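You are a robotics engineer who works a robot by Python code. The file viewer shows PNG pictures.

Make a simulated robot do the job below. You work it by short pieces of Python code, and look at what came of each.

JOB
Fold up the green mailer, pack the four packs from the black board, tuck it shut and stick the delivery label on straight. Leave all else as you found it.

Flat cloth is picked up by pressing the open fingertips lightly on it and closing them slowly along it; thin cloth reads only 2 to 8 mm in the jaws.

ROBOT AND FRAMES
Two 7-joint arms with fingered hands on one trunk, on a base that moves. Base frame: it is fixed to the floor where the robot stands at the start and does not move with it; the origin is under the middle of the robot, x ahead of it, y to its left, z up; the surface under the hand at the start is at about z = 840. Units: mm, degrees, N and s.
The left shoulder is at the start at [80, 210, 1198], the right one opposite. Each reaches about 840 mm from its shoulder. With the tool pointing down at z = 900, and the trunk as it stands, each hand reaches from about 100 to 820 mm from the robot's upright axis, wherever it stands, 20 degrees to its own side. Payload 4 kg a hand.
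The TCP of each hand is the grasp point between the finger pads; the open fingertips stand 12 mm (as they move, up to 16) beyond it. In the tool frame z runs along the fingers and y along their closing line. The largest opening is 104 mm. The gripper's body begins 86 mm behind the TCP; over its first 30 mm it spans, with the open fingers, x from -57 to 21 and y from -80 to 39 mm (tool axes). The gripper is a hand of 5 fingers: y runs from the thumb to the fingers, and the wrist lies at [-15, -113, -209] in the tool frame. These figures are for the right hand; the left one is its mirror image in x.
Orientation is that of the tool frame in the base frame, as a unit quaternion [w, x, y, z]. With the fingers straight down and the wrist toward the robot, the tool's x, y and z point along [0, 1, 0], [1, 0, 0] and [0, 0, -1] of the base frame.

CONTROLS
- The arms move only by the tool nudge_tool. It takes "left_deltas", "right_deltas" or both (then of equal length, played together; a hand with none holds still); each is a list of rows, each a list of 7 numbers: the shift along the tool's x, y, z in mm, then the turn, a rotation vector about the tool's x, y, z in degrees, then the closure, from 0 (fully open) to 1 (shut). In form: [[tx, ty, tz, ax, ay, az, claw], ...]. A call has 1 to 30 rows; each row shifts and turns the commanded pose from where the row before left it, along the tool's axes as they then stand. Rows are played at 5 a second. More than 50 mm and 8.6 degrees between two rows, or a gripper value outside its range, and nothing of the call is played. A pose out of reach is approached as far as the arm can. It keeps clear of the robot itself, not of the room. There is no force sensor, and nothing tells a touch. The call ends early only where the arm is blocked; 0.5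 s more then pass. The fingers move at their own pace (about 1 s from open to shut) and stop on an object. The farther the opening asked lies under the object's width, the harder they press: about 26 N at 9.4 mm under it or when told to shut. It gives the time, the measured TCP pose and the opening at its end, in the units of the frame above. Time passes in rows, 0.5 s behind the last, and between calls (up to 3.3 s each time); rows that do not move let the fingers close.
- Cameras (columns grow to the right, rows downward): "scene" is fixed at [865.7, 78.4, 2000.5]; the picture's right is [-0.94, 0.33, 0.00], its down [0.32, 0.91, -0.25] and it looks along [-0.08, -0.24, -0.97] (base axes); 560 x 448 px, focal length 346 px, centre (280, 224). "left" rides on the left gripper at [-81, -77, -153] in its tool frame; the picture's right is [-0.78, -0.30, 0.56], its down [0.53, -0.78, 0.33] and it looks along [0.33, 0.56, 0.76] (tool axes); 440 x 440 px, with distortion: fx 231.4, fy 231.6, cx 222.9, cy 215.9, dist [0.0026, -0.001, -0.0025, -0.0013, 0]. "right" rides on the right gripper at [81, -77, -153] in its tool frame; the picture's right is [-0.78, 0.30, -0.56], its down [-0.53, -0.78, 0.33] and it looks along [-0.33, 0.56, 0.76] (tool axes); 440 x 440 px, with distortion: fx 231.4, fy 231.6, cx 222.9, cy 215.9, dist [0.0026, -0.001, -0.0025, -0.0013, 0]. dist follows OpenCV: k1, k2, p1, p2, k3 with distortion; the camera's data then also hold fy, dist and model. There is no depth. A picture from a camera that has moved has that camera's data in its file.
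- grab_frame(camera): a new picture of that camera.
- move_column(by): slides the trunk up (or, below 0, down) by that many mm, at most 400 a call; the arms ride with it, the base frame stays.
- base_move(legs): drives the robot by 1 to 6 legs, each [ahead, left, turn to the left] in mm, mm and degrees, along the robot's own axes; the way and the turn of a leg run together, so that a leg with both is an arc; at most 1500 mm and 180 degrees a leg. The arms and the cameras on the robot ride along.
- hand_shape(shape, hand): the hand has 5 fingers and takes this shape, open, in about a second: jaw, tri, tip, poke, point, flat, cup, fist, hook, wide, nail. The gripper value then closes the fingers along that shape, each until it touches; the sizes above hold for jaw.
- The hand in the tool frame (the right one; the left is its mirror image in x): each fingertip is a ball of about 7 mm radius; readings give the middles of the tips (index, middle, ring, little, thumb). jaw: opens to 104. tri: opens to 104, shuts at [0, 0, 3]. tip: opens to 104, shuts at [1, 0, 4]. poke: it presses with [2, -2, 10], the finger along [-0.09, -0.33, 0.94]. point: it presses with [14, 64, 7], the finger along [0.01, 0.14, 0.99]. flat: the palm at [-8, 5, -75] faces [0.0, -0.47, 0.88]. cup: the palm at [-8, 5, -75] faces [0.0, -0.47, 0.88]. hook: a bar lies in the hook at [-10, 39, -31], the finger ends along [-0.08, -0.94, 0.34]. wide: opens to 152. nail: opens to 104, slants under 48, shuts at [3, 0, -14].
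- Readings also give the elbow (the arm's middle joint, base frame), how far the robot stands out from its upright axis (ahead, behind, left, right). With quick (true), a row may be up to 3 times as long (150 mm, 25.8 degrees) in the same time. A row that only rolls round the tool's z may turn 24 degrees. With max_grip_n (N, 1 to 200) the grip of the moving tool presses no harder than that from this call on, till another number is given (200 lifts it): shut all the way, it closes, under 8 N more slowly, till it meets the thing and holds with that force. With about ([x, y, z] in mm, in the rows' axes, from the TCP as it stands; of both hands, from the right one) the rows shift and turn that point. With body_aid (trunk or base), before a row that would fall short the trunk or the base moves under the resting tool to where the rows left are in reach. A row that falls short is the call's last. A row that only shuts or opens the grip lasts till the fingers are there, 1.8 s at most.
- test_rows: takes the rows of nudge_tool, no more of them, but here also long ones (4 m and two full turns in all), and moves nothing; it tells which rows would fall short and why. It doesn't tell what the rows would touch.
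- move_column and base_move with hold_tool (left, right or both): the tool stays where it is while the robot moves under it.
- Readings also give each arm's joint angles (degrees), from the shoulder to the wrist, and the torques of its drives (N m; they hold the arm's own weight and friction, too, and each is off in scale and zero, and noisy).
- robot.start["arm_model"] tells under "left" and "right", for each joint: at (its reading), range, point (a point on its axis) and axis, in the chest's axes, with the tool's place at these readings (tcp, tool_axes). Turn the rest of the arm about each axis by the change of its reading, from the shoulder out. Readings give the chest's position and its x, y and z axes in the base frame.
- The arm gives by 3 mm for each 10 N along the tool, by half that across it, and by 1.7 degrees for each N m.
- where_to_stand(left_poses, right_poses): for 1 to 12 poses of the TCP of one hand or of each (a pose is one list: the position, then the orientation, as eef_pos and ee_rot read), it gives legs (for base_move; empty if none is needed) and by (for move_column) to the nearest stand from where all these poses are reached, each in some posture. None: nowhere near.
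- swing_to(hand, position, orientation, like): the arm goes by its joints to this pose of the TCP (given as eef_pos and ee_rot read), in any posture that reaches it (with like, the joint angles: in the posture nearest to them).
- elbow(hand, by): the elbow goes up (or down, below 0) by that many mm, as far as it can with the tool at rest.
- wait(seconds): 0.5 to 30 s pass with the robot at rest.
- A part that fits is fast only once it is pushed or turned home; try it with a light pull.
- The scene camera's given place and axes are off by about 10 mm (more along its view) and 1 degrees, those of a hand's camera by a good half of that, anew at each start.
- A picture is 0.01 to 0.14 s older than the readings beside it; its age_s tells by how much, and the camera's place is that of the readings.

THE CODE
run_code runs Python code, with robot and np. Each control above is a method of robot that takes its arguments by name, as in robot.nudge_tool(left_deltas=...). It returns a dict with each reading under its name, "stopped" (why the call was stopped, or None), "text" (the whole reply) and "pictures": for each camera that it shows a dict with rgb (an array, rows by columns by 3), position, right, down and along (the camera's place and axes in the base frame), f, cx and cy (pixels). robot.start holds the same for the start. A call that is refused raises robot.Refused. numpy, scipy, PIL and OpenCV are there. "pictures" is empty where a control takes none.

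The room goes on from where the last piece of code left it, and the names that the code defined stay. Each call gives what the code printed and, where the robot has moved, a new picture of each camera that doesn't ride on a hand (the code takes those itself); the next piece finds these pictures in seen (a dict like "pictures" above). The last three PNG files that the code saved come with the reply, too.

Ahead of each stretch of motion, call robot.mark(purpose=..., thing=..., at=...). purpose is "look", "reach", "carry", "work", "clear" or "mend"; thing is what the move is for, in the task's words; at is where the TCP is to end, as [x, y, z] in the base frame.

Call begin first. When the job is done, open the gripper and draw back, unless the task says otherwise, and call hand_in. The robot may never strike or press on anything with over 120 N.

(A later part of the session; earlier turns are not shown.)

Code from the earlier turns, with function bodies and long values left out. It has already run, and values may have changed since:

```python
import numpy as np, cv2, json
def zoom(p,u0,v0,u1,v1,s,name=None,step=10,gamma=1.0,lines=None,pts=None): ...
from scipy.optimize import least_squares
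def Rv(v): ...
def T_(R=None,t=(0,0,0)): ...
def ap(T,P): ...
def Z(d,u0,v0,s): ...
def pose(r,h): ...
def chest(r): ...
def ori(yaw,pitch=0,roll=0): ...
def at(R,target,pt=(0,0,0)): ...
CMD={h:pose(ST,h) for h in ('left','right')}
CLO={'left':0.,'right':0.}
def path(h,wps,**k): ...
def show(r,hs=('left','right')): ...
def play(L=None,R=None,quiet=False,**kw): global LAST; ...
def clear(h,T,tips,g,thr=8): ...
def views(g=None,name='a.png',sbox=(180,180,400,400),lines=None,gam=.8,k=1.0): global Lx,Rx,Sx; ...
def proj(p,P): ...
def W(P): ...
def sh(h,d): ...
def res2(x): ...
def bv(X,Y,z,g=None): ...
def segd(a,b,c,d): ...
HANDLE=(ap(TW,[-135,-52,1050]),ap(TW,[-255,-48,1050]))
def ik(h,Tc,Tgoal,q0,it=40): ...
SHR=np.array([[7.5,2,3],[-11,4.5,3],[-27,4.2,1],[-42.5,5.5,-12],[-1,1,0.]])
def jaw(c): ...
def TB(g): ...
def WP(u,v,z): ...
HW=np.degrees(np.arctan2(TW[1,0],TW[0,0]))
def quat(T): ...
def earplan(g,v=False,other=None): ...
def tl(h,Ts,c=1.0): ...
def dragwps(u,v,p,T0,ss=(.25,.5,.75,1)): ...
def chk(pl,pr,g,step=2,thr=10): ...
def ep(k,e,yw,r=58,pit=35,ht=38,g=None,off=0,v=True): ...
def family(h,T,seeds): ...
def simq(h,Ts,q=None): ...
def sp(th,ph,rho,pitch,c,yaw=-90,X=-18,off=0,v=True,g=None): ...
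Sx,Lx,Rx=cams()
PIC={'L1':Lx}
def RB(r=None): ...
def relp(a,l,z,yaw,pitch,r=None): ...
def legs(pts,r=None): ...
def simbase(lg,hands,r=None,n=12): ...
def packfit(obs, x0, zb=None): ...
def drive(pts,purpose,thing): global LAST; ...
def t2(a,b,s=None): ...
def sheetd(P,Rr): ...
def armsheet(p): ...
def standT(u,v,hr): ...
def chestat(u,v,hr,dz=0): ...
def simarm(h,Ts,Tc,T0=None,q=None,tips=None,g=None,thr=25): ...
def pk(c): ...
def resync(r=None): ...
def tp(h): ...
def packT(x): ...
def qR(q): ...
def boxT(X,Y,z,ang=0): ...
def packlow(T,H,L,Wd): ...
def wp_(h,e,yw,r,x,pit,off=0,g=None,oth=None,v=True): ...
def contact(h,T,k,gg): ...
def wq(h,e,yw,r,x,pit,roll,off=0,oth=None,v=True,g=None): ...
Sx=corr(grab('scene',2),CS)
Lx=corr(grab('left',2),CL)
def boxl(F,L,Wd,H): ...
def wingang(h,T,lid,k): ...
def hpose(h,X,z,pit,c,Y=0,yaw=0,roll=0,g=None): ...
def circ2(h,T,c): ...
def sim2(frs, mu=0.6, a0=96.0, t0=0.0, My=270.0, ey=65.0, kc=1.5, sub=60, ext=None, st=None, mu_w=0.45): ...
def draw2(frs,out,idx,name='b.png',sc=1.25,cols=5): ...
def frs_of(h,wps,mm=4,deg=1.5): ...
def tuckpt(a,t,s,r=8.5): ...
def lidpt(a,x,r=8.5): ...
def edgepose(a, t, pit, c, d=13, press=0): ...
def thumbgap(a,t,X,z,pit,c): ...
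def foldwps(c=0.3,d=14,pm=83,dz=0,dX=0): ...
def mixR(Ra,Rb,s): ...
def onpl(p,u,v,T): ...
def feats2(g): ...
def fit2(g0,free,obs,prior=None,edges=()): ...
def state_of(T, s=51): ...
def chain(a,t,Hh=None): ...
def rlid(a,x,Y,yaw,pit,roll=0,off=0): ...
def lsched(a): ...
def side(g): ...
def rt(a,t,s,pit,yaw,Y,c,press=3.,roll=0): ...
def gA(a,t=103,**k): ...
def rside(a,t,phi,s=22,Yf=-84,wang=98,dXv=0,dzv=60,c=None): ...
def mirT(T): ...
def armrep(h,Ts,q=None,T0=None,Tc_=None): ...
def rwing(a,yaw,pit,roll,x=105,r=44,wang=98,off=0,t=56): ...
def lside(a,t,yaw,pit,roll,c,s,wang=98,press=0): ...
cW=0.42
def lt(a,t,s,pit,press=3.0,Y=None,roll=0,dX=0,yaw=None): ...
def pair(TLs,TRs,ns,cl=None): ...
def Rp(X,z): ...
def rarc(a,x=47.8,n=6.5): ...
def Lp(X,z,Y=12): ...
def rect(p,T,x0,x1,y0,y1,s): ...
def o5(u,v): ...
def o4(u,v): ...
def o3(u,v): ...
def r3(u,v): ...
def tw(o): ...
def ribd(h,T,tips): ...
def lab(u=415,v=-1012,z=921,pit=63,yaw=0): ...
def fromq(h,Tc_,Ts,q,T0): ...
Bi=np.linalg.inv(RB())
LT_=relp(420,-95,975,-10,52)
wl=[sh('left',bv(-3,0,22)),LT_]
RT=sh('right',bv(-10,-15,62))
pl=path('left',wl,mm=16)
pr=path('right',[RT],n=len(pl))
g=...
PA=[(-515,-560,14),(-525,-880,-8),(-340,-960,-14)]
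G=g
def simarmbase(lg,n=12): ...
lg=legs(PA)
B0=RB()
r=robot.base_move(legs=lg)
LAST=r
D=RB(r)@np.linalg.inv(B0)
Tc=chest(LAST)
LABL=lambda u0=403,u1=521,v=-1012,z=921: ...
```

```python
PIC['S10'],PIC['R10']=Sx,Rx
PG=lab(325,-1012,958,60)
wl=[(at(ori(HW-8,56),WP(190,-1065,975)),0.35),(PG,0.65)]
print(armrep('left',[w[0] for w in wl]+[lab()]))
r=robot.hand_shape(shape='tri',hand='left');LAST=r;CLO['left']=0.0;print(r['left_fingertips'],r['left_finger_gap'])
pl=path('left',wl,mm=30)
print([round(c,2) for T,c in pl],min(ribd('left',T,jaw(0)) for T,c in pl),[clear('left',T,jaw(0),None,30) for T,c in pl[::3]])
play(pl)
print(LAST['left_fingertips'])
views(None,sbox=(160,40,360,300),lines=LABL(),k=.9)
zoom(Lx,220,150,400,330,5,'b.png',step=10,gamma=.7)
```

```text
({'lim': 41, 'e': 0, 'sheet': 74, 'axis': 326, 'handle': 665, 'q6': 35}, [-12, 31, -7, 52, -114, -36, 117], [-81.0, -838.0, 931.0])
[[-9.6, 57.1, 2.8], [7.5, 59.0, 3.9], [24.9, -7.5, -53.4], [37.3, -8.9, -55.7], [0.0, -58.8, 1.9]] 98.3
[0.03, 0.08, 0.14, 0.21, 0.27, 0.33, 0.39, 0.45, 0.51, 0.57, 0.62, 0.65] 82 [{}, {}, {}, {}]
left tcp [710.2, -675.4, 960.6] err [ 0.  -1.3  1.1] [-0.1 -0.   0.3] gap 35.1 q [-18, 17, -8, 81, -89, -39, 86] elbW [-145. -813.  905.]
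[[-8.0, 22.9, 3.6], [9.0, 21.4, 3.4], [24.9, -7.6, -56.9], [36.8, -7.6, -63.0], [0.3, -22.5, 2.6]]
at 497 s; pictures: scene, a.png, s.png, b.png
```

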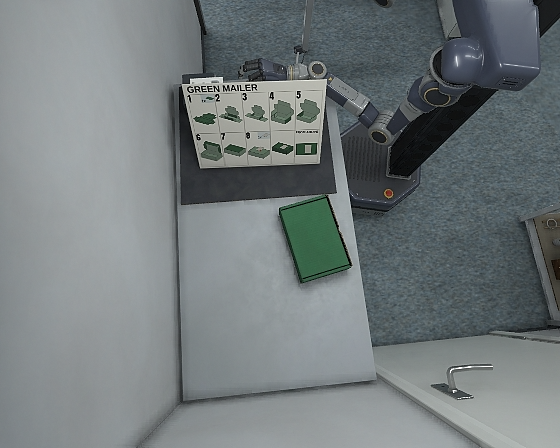

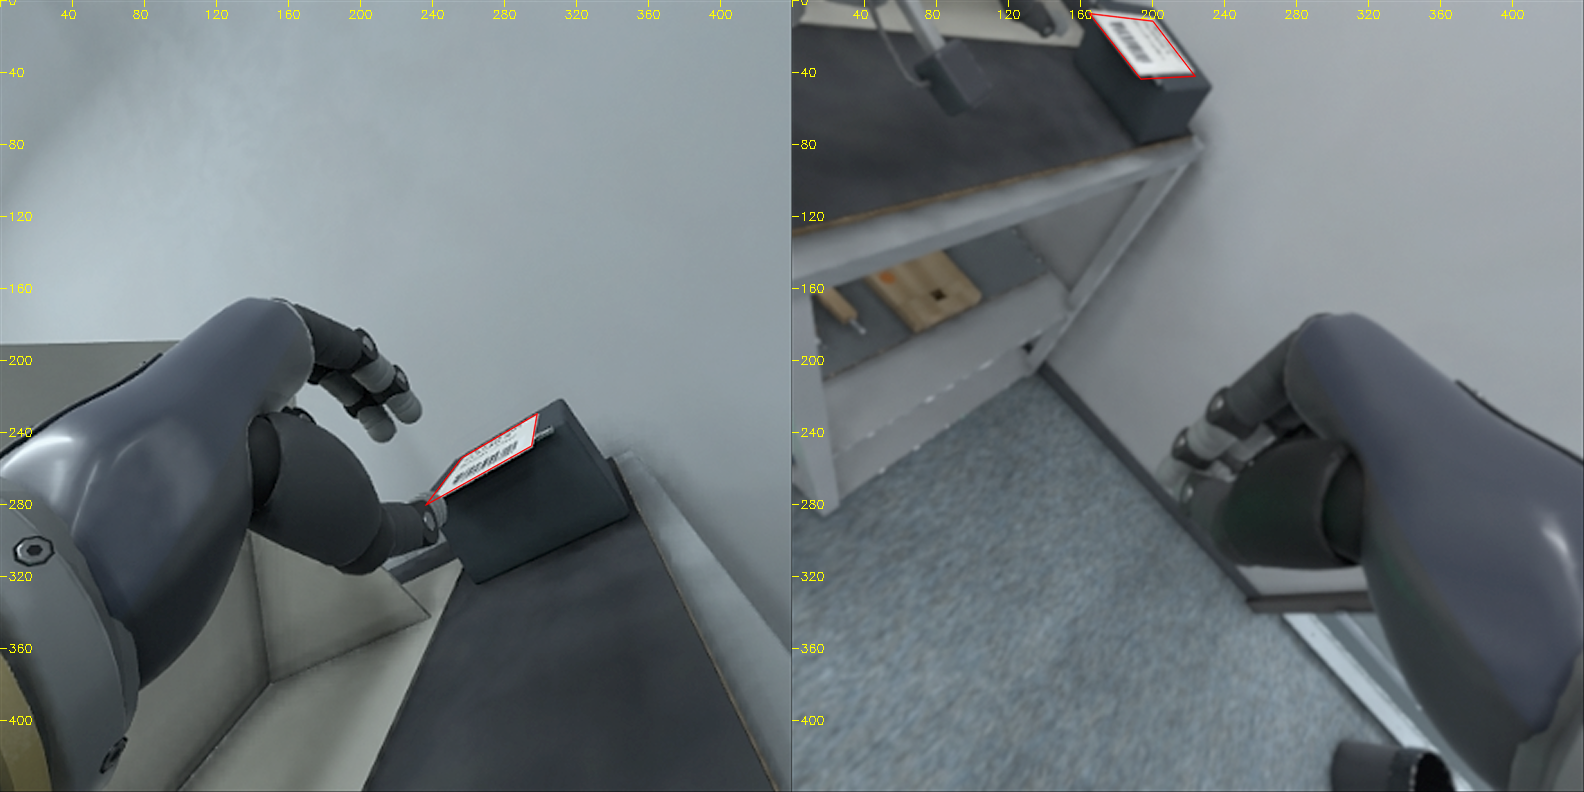

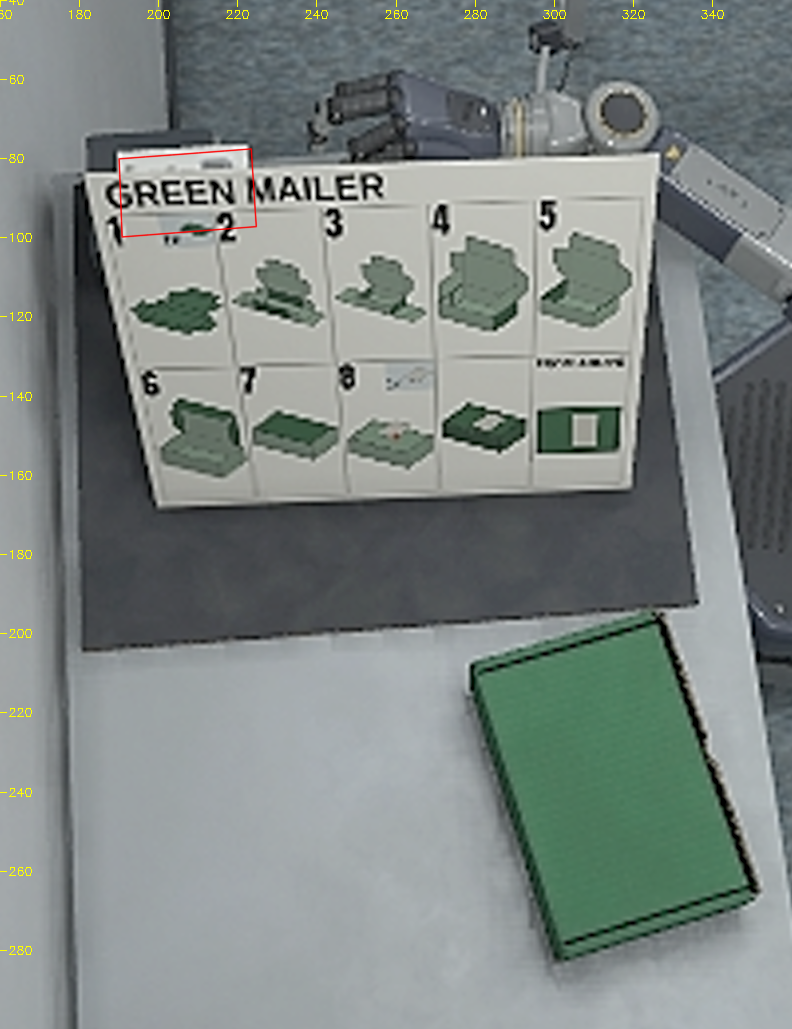

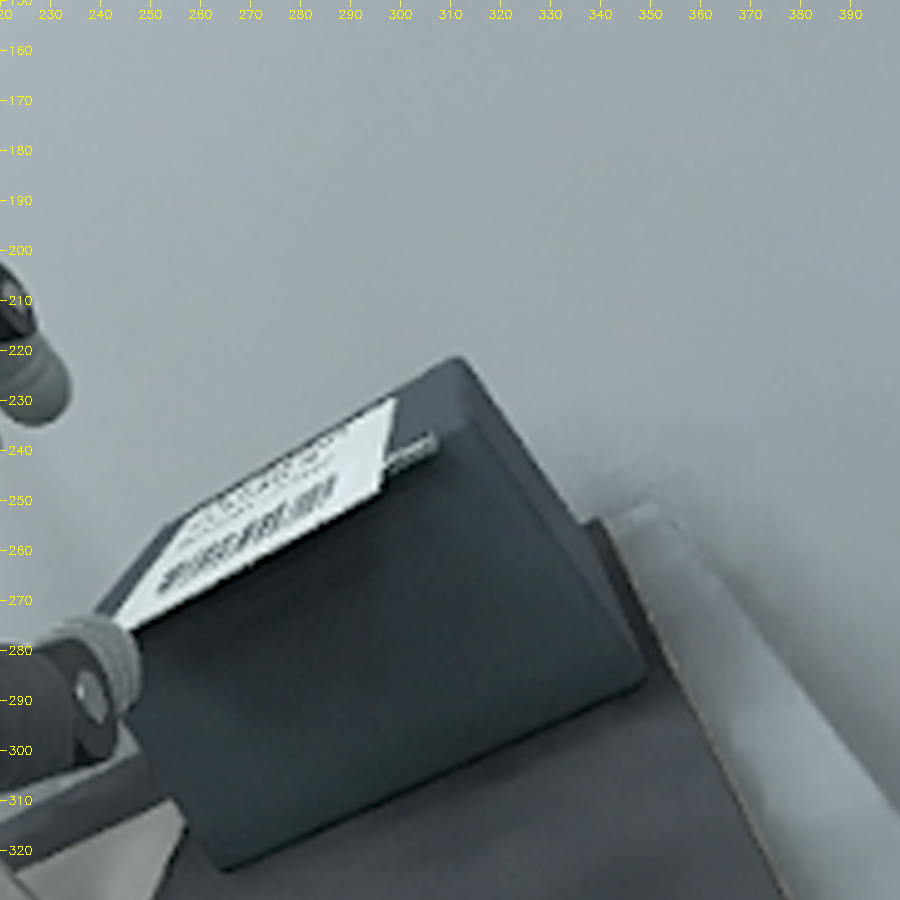

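```python
PIC['L11']=Lx
def lcor(T,L=118.5,Wd=79.5): return dict(FL=ap(T,[L/2,Wd/2,0]),FR=ap(T,[L/2,-Wd/2,0]),NR=ap(T,[-L/2,-Wd/2,0]),NL=ap(T,[-L/2,Wd/2,0]))
def uvz(o): return o[1:]
obs=[(Lx,Z(dict(FR=(398,398),NR=(381,489),FL=(184,518)),220,150,5),1.0),
 (PIC['L5'],dict(FL=uvz(o5(121,443)),FR=uvz(o5(378,186)),NR=uvz(o5(508,517))),1.0),
 (PIC['L4'],dict(FL=uvz(o4(1277,206)),FR=uvz(o4(1390,123)),NR=uvz(o4(1419,222)),NL=uvz(o4(1286,319))),1.0),
 (PIC['L3'],dict(FL=uvz(o3(445,90)),NL=uvz(o3(492,145))),1.0),
 (PIC['R3'],dict(FL=uvz(r3(752,301)),FR=uvz(r3(845,391)),NR=uvz(r3(790,435)),NL=uvz(r3(680,319))),1.5)]
def Tl(x): return T_(Rv([0,0,HW+x[3]])@Rv([0,x[4],0]),WP(*x[:3]))
def rs(x):
    c=lcor(Tl(x),x[5],x[6]);return np.concatenate([(proj(p,c[k])-d[k])/w for p,d,w in obs for k in d]+[[x[4]/2]])
s=least_squares(rs,[461,-1012,921,0,0,118,79]);print(s.x.round(1),np.sqrt(np.diag(np.linalg.inv(s.jac.T@s.jac))).round(1),np.sqrt(np.mean(s.fun**2)).round(2))
XL=s.x;c=lcor(Tl(XL),*XL[5:]);print({k:W(v).round(1) for k,v in c.items()})
print({k:(proj(Lx,c[k])-obs[0][1][k]).round(1) for k in obs[0][1]})
```

```text
[ 4.6590e+02 -1.0119e+03  9.2000e+02 -4.0000e-01 -3.0000e-01  1.1890e+02
  7.8700e+01] [2.2 0.6 0.9 0.5 0.8 4.3 0.9] 0.56
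{'FL': array([ 525.6, -973. ,  920.3]), 'FR': array([  525.1, -1051.7,   920.3]), 'NR': array([  406.2, -1050.9,   919.8]), 'NL': array([ 406.7, -972.2,  919.8])}
{'FR': array([-1. , -0.1]), 'NR': array([-0.8,  0.3]), 'FL': array([0.3, 0.2])}
at 497 s; pictures: none, as the robot has not moved
```

```python
P1=lab(384,-1011.5,919.3,64,-0.4)
play(path('left',[lab(350,-1011.5,935,62),P1],mm=14))
LABL2=[(np.array([c[k] for k in ('NR','FR','FL','NL','NR')]),(255,0,0))]
views(None,sbox=(160,40,360,300),lines=LABL2,k=.9)
print([W(P).round(1).tolist() for P,_,_ in tp('left')],W(Lx['position']).round())
zoom(Lx,190,170,350,330,6,'b.png',step=10,gamma=.7,pts=tp('left'))
```

```text
left tcp [767.0, -688.2, 920.6] err [-0.4 -0.3 -0. ] [-0.  -0.1  0.2] gap 35.7 q [-10, 25, -13, 60, -110, -39, 113] elbW [-103. -820.  917.]
[[395.4, -1019.8, 941.3], [395.5, -1003.2, 941.9], [327.7, -985.6, 937.8], [321.1, -975.0, 940.1], [371.8, -1011.6, 896.2]] [  209. -1091.   916.]
at 499 s; pictures: scene, a.png, s.png, b.png
```

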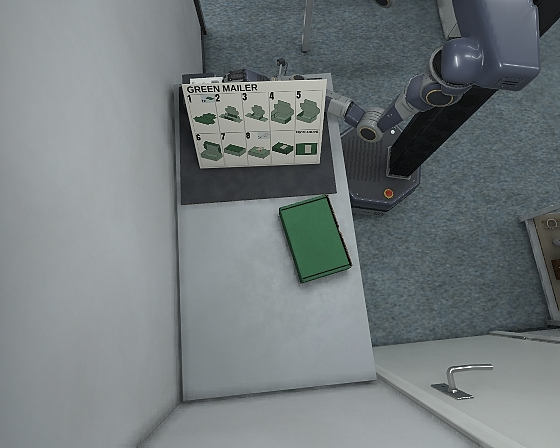

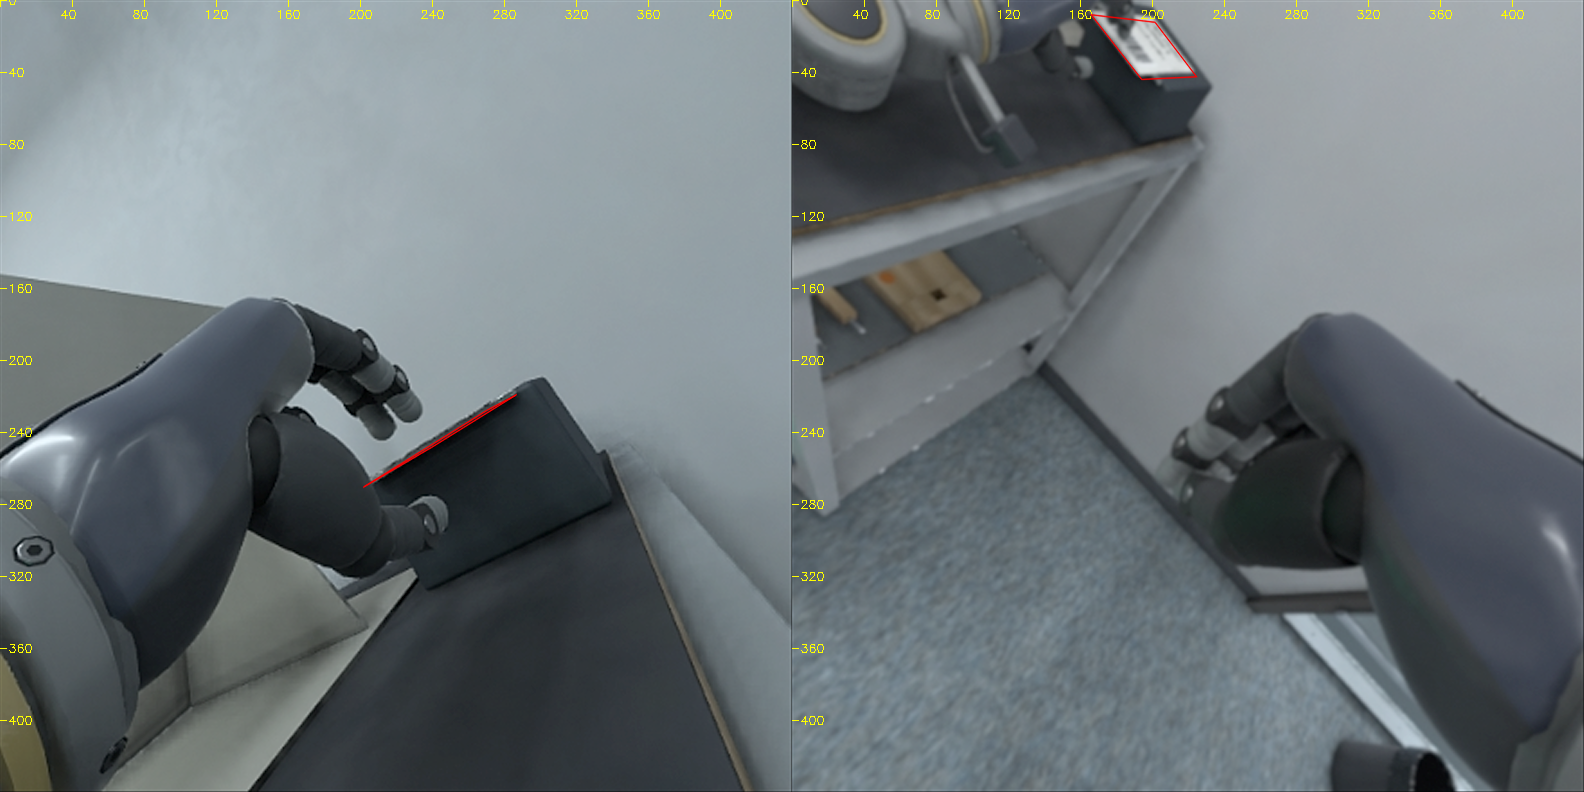

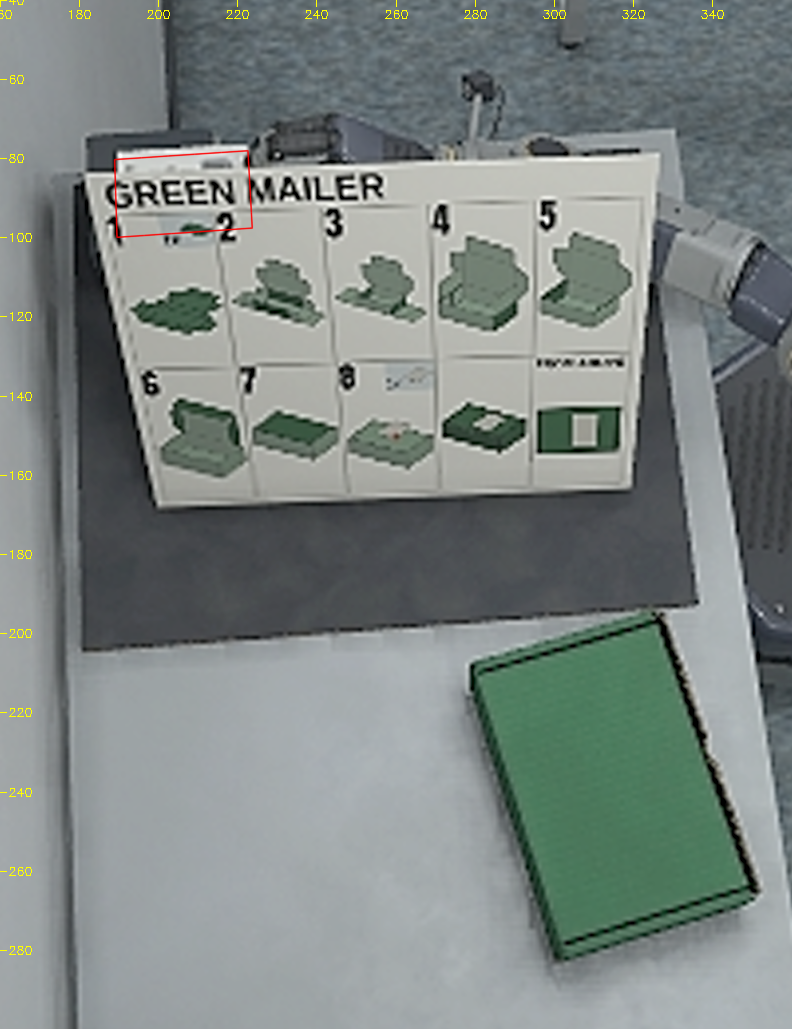

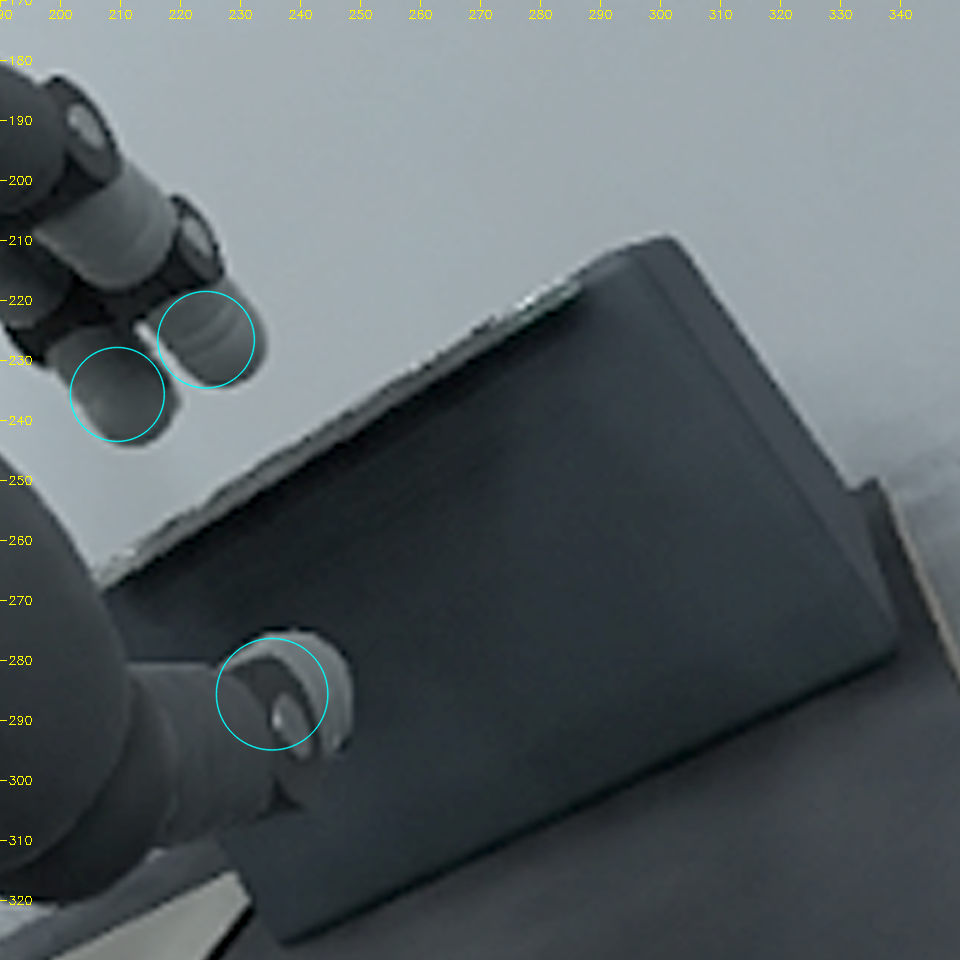

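```python
P2=lab(419.5,-1012,920,64,-0.4)
pl=path('left',[P2],mm=12)+[(P2,0.8),(P2,1.0)]
play(pl,max_grip_n=14)
print(LAST['left_fingertips'],[W(P).round(1).tolist() for P,_,_ in tp('left')])
views(None,sbox=(160,40,360,300),lines=LABL2,k=.9)
zoom(Lx,170,170,330,330,6,'b.png',step=10,gamma=.7,pts=tp('left'))
```

```text
left tcp [801.6, -696.5, 924.6] err [-0.1  0.5  3.3] [-0.1 -0.4  0.3] gap 2.0 q [-8, 32, -15, 51, -112, -38, 118] elbW [ -71. -830.  934.]
[[-7.8, 9.2, 3.9], [9.3, 10.4, 4.2], [25.2, -7.4, -59.5], [36.2, -8.0, -65.2], [-0.1, -3.8, 2.0]] [[424.0, -1019.3, 931.2], [424.9, -1002.2, 932.2], [359.7, -986.2, 943.6], [354.3, -975.2, 945.5], [416.7, -1011.6, 920.3]]
at 503 s; pictures: scene, a.png, s.png, b.png
```

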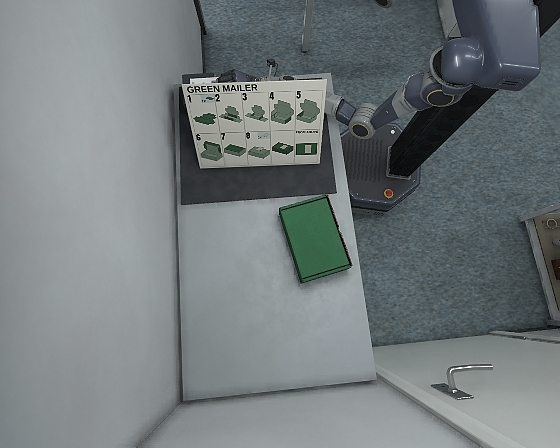

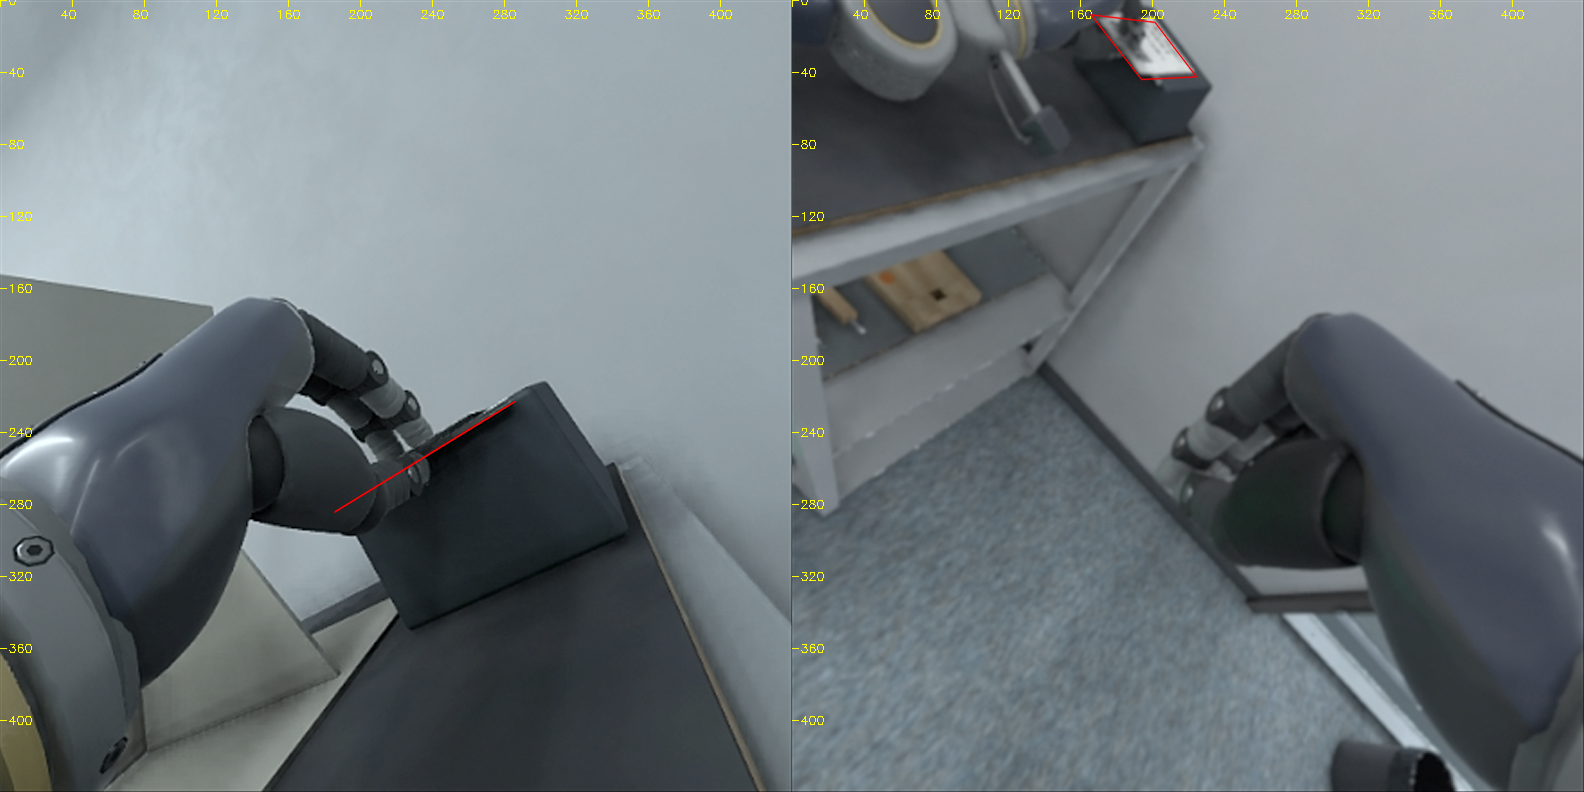

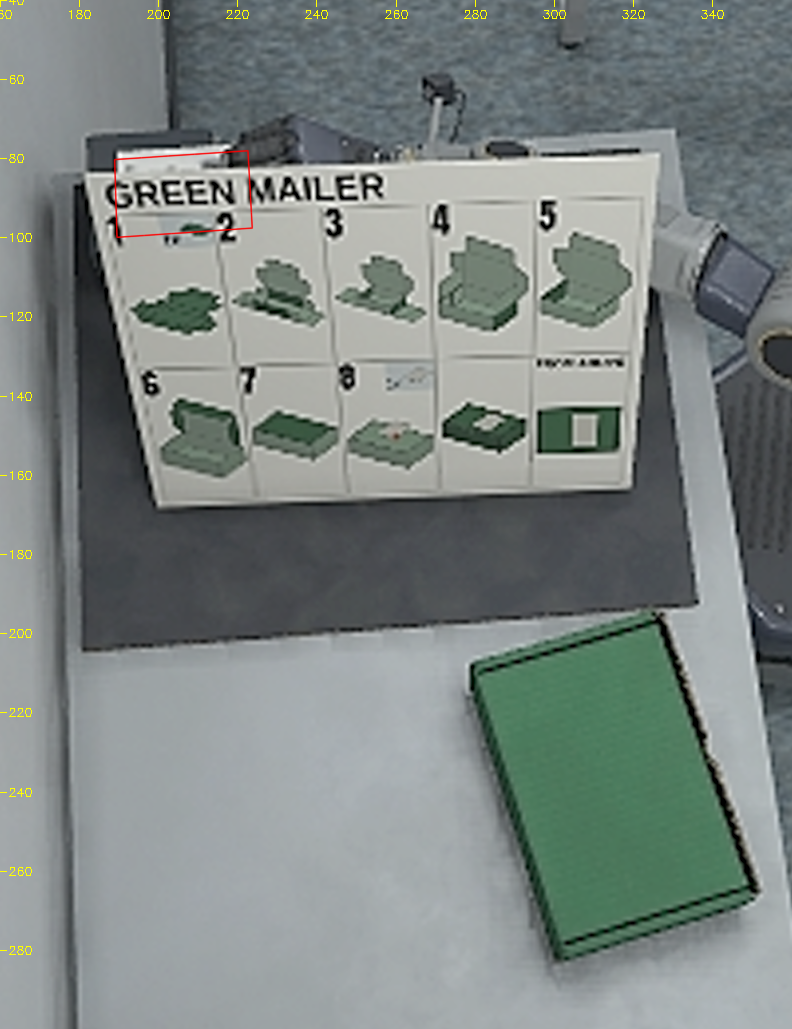

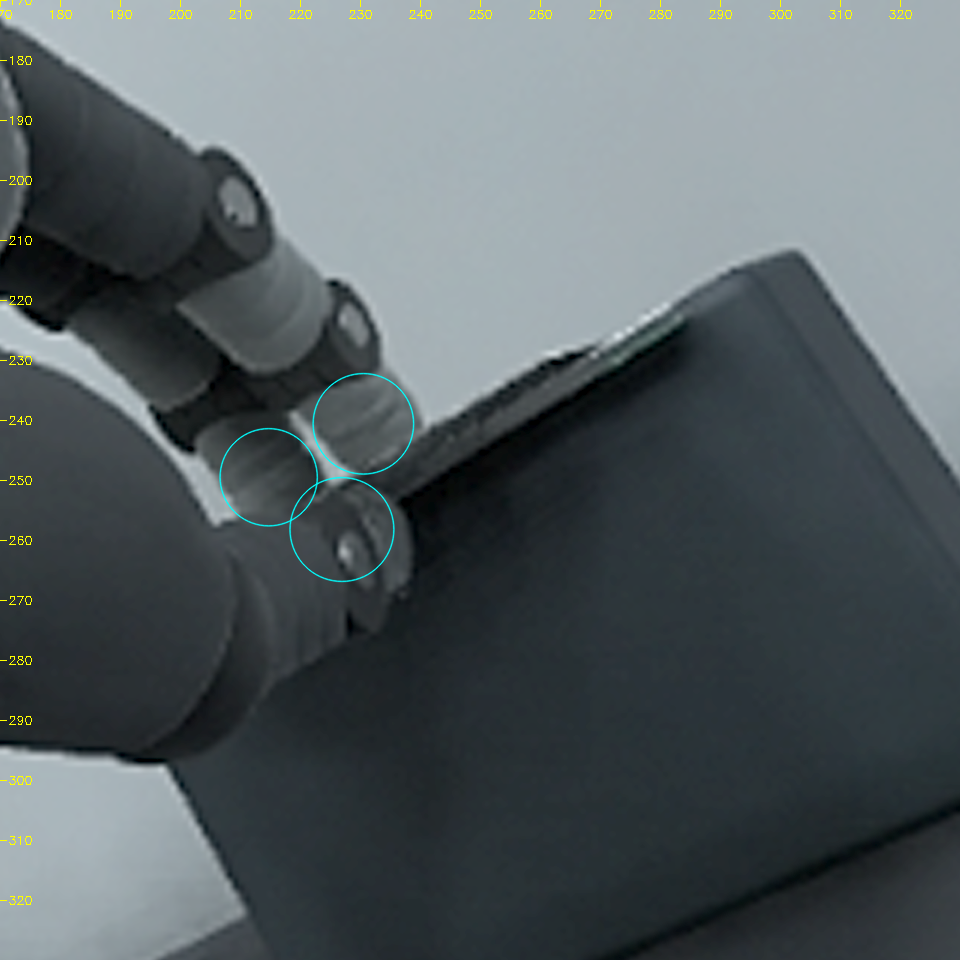

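```python
robot.mark(purpose='work',thing='delivery label (peel it off the dispenser)',at=lab(425,-1012,985,64)[:3,3].tolist())
play(path('left',[lab(423,-1012,952,64,-0.4)],mm=6))
print(LAST['left_fingertips'],LAST['left_joint torques'])
views(None,sbox=(160,40,360,300),lines=LABL2,k=.9)
zoom(Lx,170,190,350,370,5,'b.png',step=10,gamma=.6,pts=tp('left'))
zoom(Rx,140,0,260,90,8,'s.png',step=10,gamma=.6)
```

```text
left tcp [805.1, -698.2, 953.7] err [-0.  -0.3  0.4] [-0.1 -0.2  0.1] gap 0.7 q [-9, 32, -12, 56, -106, -35, 110] elbW [ -70. -831.  937.]
[[-7.1, 8.1, 4.3], [8.4, 7.9, 3.9], [24.6, -3.3, -64.4], [37.0, -5.0, -70.0], [-0.2, -2.1, 2.3]] [-0.78, 12.39, 0.96, 5.84, -0.55, -0.27, -0.03]
at 505 s; pictures: scene, a.png, b.png, s.png
```

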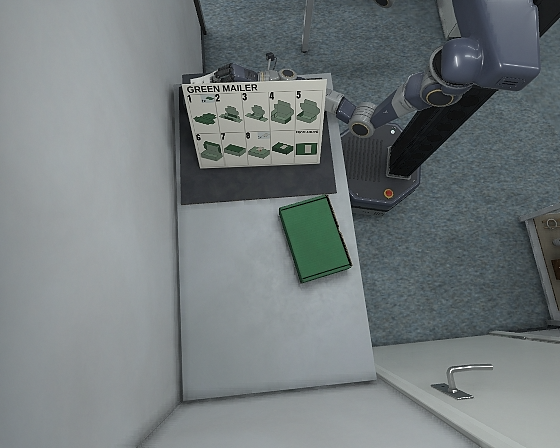

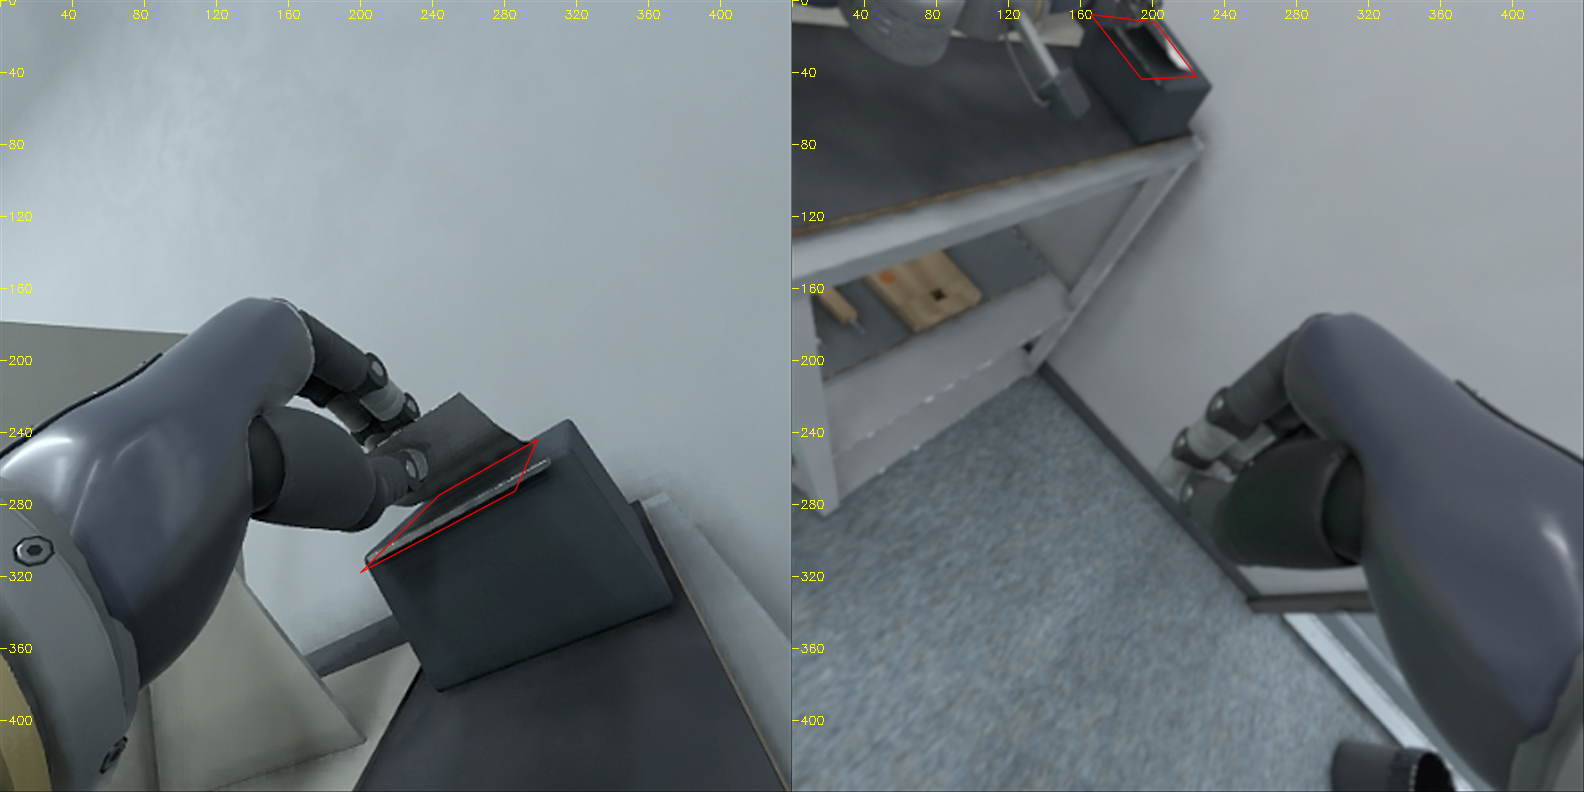

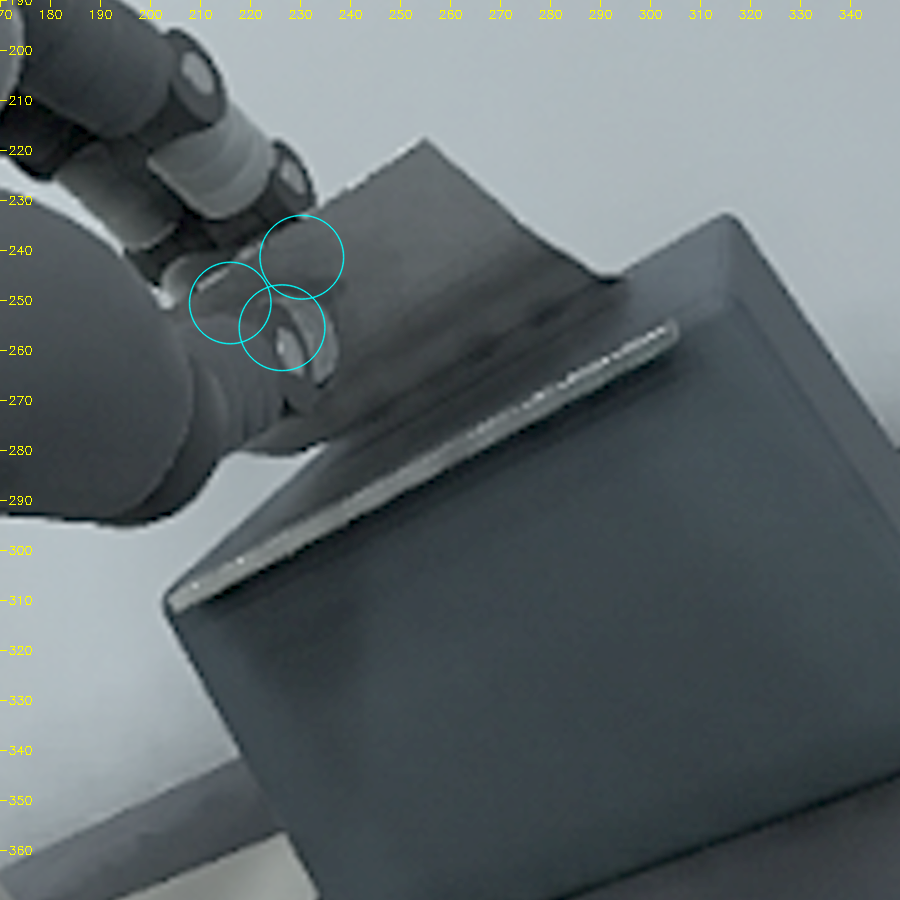

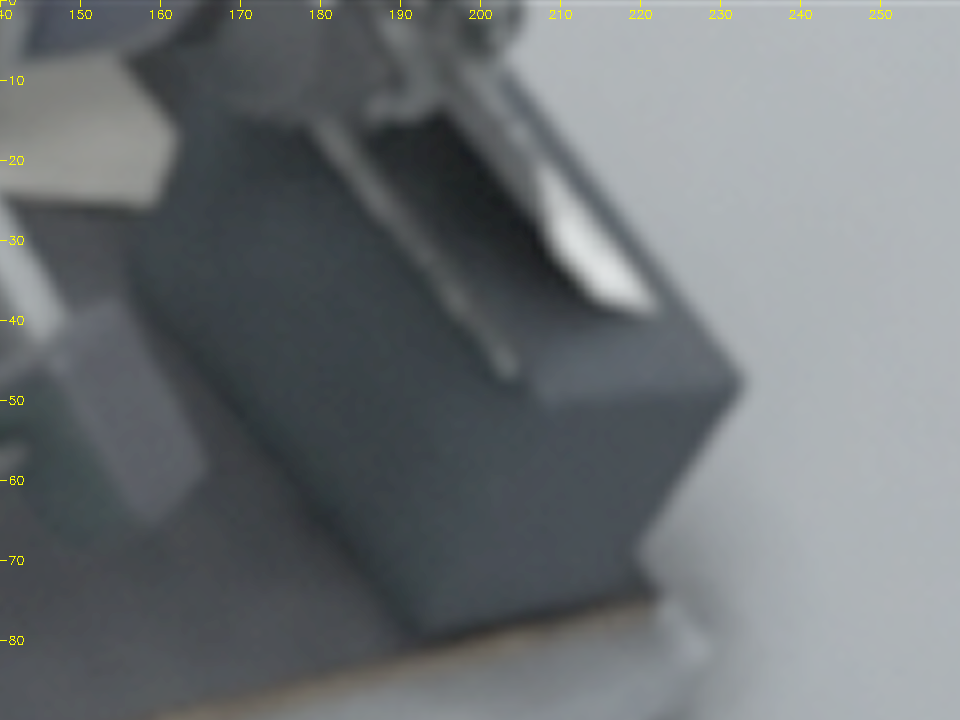

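```python
play(path('left',[lab(431,-1012,980,65,-0.4),lab(424,-1012,1010,68,-0.4)],mm=9))
print(LAST['left_fingertips'],LAST['left_joint torques'])
views(None,sbox=(160,40,360,300),lines=LABL2,k=.9)
zoom(Lx,170,190,370,390,4.5,'b.png',step=10,gamma=.6,pts=tp('left'))
zoom(Sx,170,40,270,110,9,'s.png',step=10,gamma=.9)
```

```text
left tcp [805.1, -696.9, 1012.2] err [-0.9  1.2  1.1] [-0.1 -0.1  0.1] gap 1.9 q [-10, 33, -9, 63, -105, -32, 104] elbW [ -67. -835.  934.]
[[-7.9, 7.2, 2.5], [8.7, 7.7, 2.9], [24.6, -3.3, -64.4], [37.0, -5.0, -70.0], [0.7, -2.7, 1.4]] [-0.03, 12.22, 0.03, 5.27, -0.6, -0.25, -0.03]
at 507 s; pictures: scene, a.png, b.png, s.png
```

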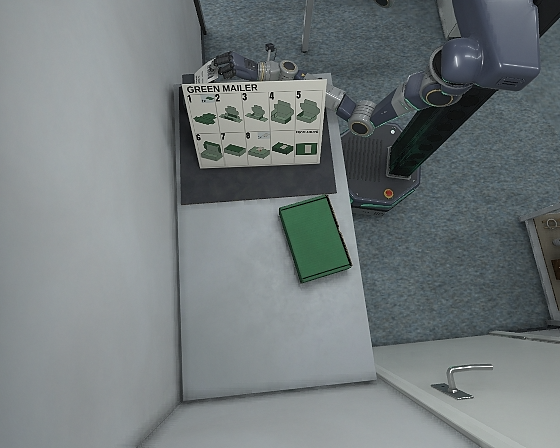

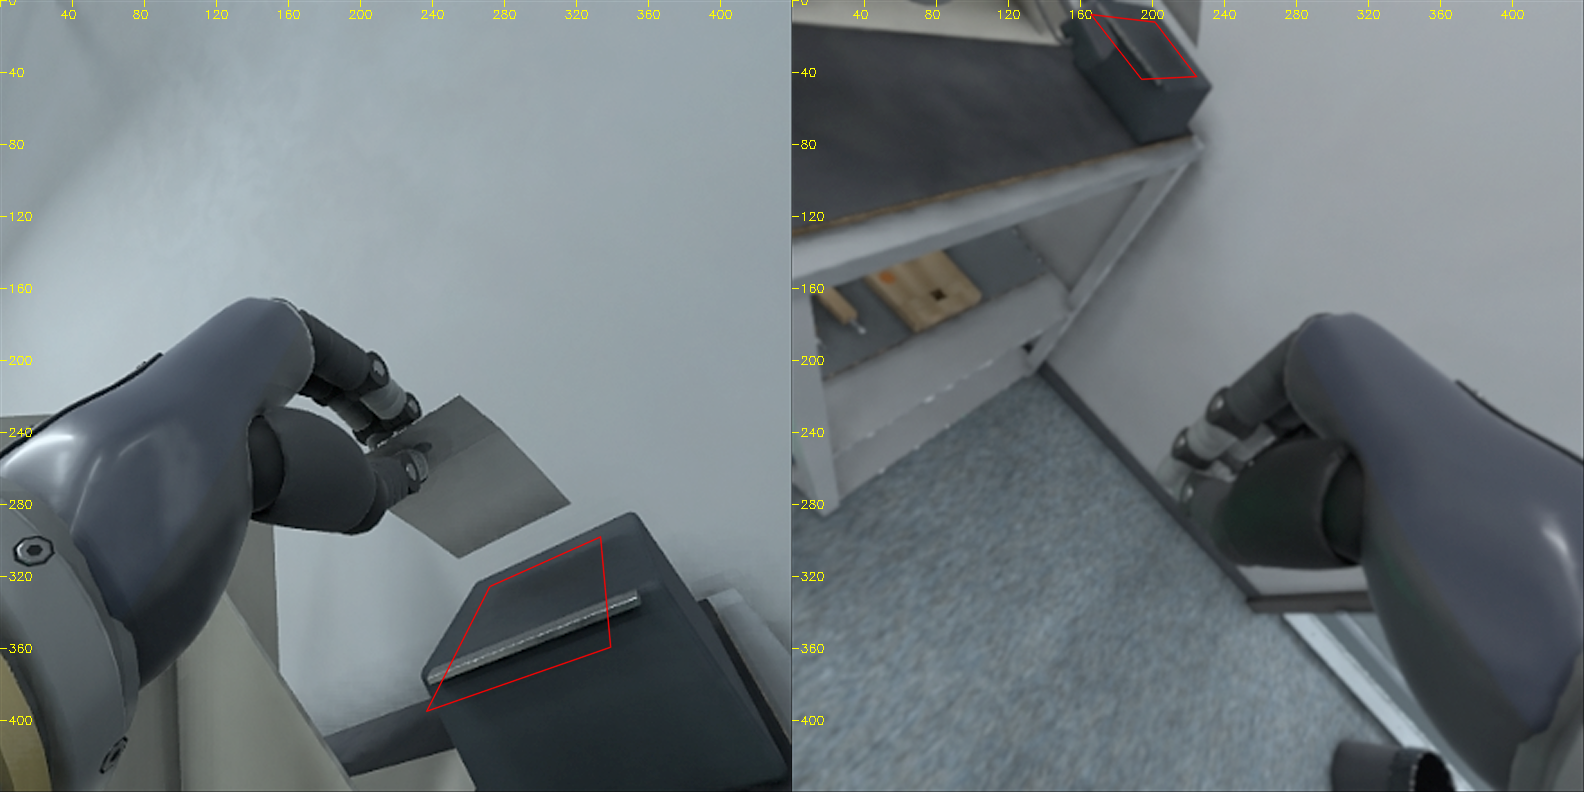

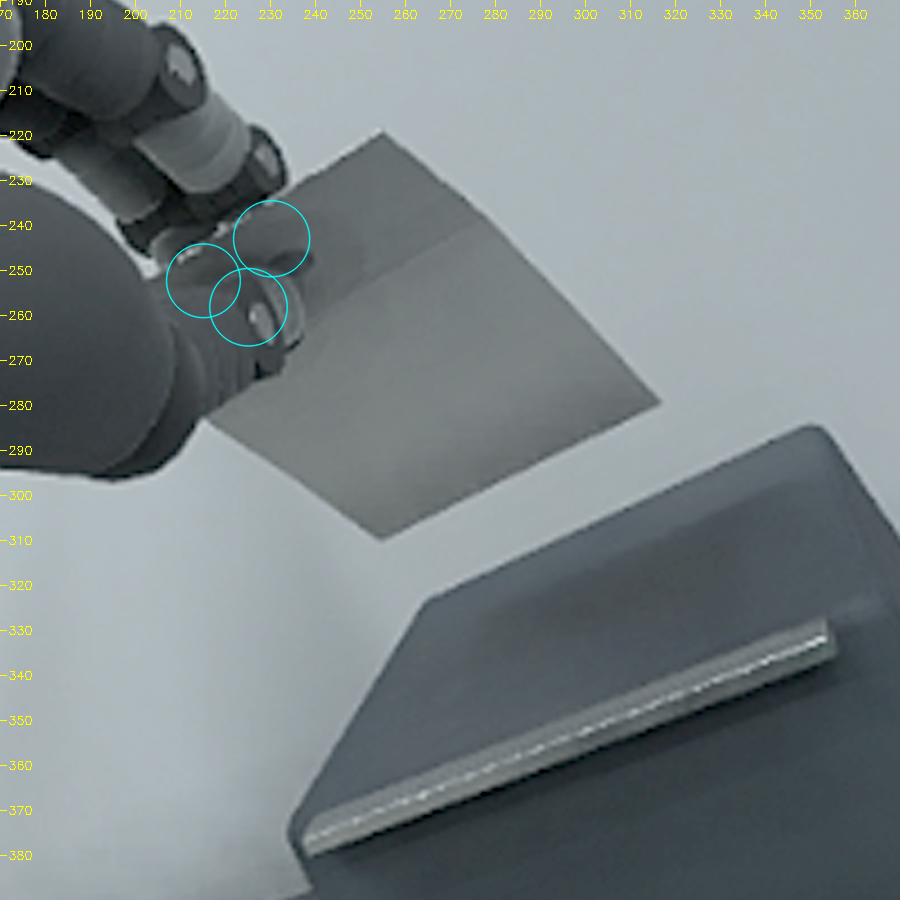

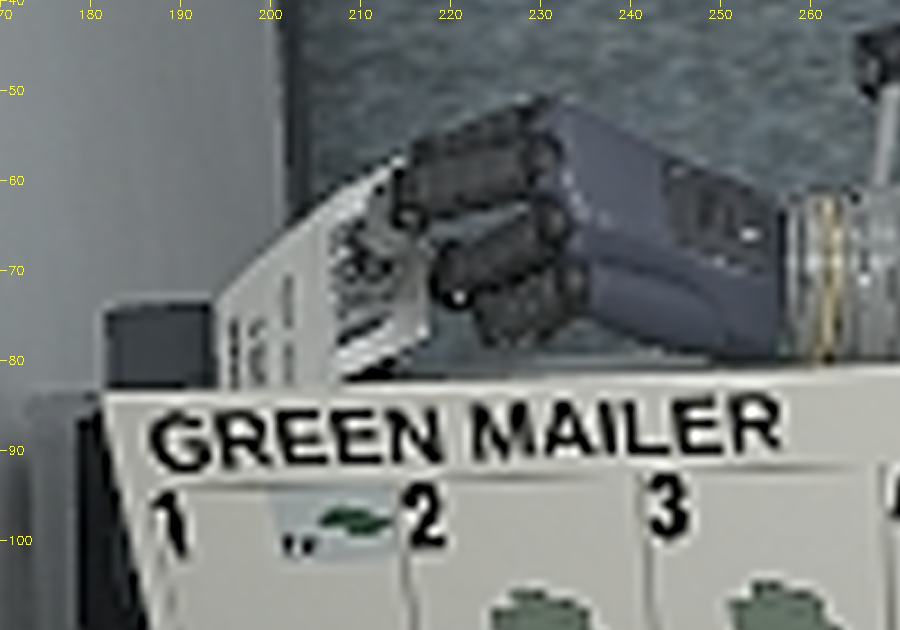

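```python
LLn,LWd=119.,79.
def labpts(T,x,S=None):
    # x: d (pinch from near edge), off, yaw, roll, th0, bend, y0 ; returns centre line and width direction in the base frame
    d,off,yw,ro,th0,bend,y0=x
    R=T[:3,:3]@Rv([0,yw,0])@Rv([0,0,ro]);P0=ap(T,[0,y0,3])+R[:,0]*off
    S=np.linspace(0,LLn,25) if S is None else np.asarray(S,float);ss=np.linspace(0,LLn,239);w=np.clip((ss-22)/(LLn-22),0,1);th=np.radians(th0+bend*(1-(1-w)**3))
    dz=np.cumsum(np.cos(th))*.5;dy=-np.cumsum(np.sin(th))*.5;z=np.interp(S,ss,dz)-np.interp(d,ss,dz);y=np.interp(S,ss,dy)-np.interp(d,ss,dy)
    return P0+np.outer(z,R[:,2])+np.outer(y,R[:,1]),R[:,0]
def labcor(T,x):
    C,e=labpts(T,x,[0,LLn]);return dict(NL=C[0]+e*LWd/2,NR=C[0]-e*LWd/2,FL=C[1]+e*LWd/2,FR=C[1]-e*LWd/2)
def lablines(T,x,col=(255,0,0)):
    C,e=labpts(T,x);return [(np.vstack([C+e*LWd/2,(C-e*LWd/2)[::-1],C[:1]+e*LWd/2]),col)]
def labfit(obs,edges=(),x0=(12,0,0,0,10,10,3),T=None):
    T=pose(LAST,'left') if T is None else T
    def rs(x):
        c=labcor(T,x);r=[(proj(p,c[k])-d[k])/w for p,d,w in obs for k in d]+[[(x[6]-2.7)/1.0]];C,e=labpts(T,x)
        for p,sd,uv,w in edges:
            Q=proj(p,C+e*LWd/2 if sd=='L' else C-e*LWd/2 if sd=='R' else np.linspace(c['NL'],c['NR'],9) if sd=='N' else np.linspace(c['FL'],c['FR'],9))
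            i=np.linalg.norm((Q[:-1]+Q[1:])/2-uv,axis=1).argmin();t=Q[i+1]-Q[i];t/=np.linalg.norm(t);v=np.array(uv)-Q[i];r.append([(t[0]*v[1]-t[1]*v[0])/w])
        return np.concatenate(r)
    s=least_squares(rs,np.array(x0,float),diff_step=None,x_scale=1.0);print('d,off,yaw,roll,th0,bend,y0',s.x.round(1),'sd',np.sqrt(np.diag(np.linalg.inv(s.jac.T@s.jac))).round(1),'rms',np.sqrt(np.mean(s.fun**2)).round(2));return s.x
zz=lambda u,v:(170+u/4.5,190+v/4.5)
XH=labfit([(Lx,Z(dict(NR=(383,132),FR=(661,402),FL=(383,540)),170,190,4.5),0.7),(Sx,Z(dict(NL=(430,325),FR=(213,297)),170,40,9),1.2)],edges=[(Lx,'R',zz(487,222),.7),(Lx,'R',zz(575,312),.7),(Lx,'N',zz(290,191),.7),(Lx,'N',zz(150,283),.7),(Lx,'L',zz(205,420),.7)])
Th=pose(LAST,'left');print({k:W(v).round(1) for k,v in labcor(Th,XH).items()})
zoom(Lx,170,190,370,390,4.5,'b.png',step=10,gamma=.6,lines=lablines(Th,XH))
zoom(Sx,170,40,270,110,9,'s.png',step=10,gamma=.9,lines=lablines(Th,XH))
```

```text
d,off,yaw,roll,th0,bend,y0 [14.9 -0.2 -0.2  0.6  6.2 16.1  3.3] sd [1.4 0.5 0.4 0.6 2.2 3.3 0.7] rms 0.91
{'NL': array([ 411.4, -971.6, 1021.4]), 'NR': array([  410.5, -1050.6,  1020.9]), 'FL': array([ 504.7, -972.3,  948.7]), 'FR': array([  503.8, -1051.3,   948.2])}
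at 507 s; pictures: b.png, s.png
```

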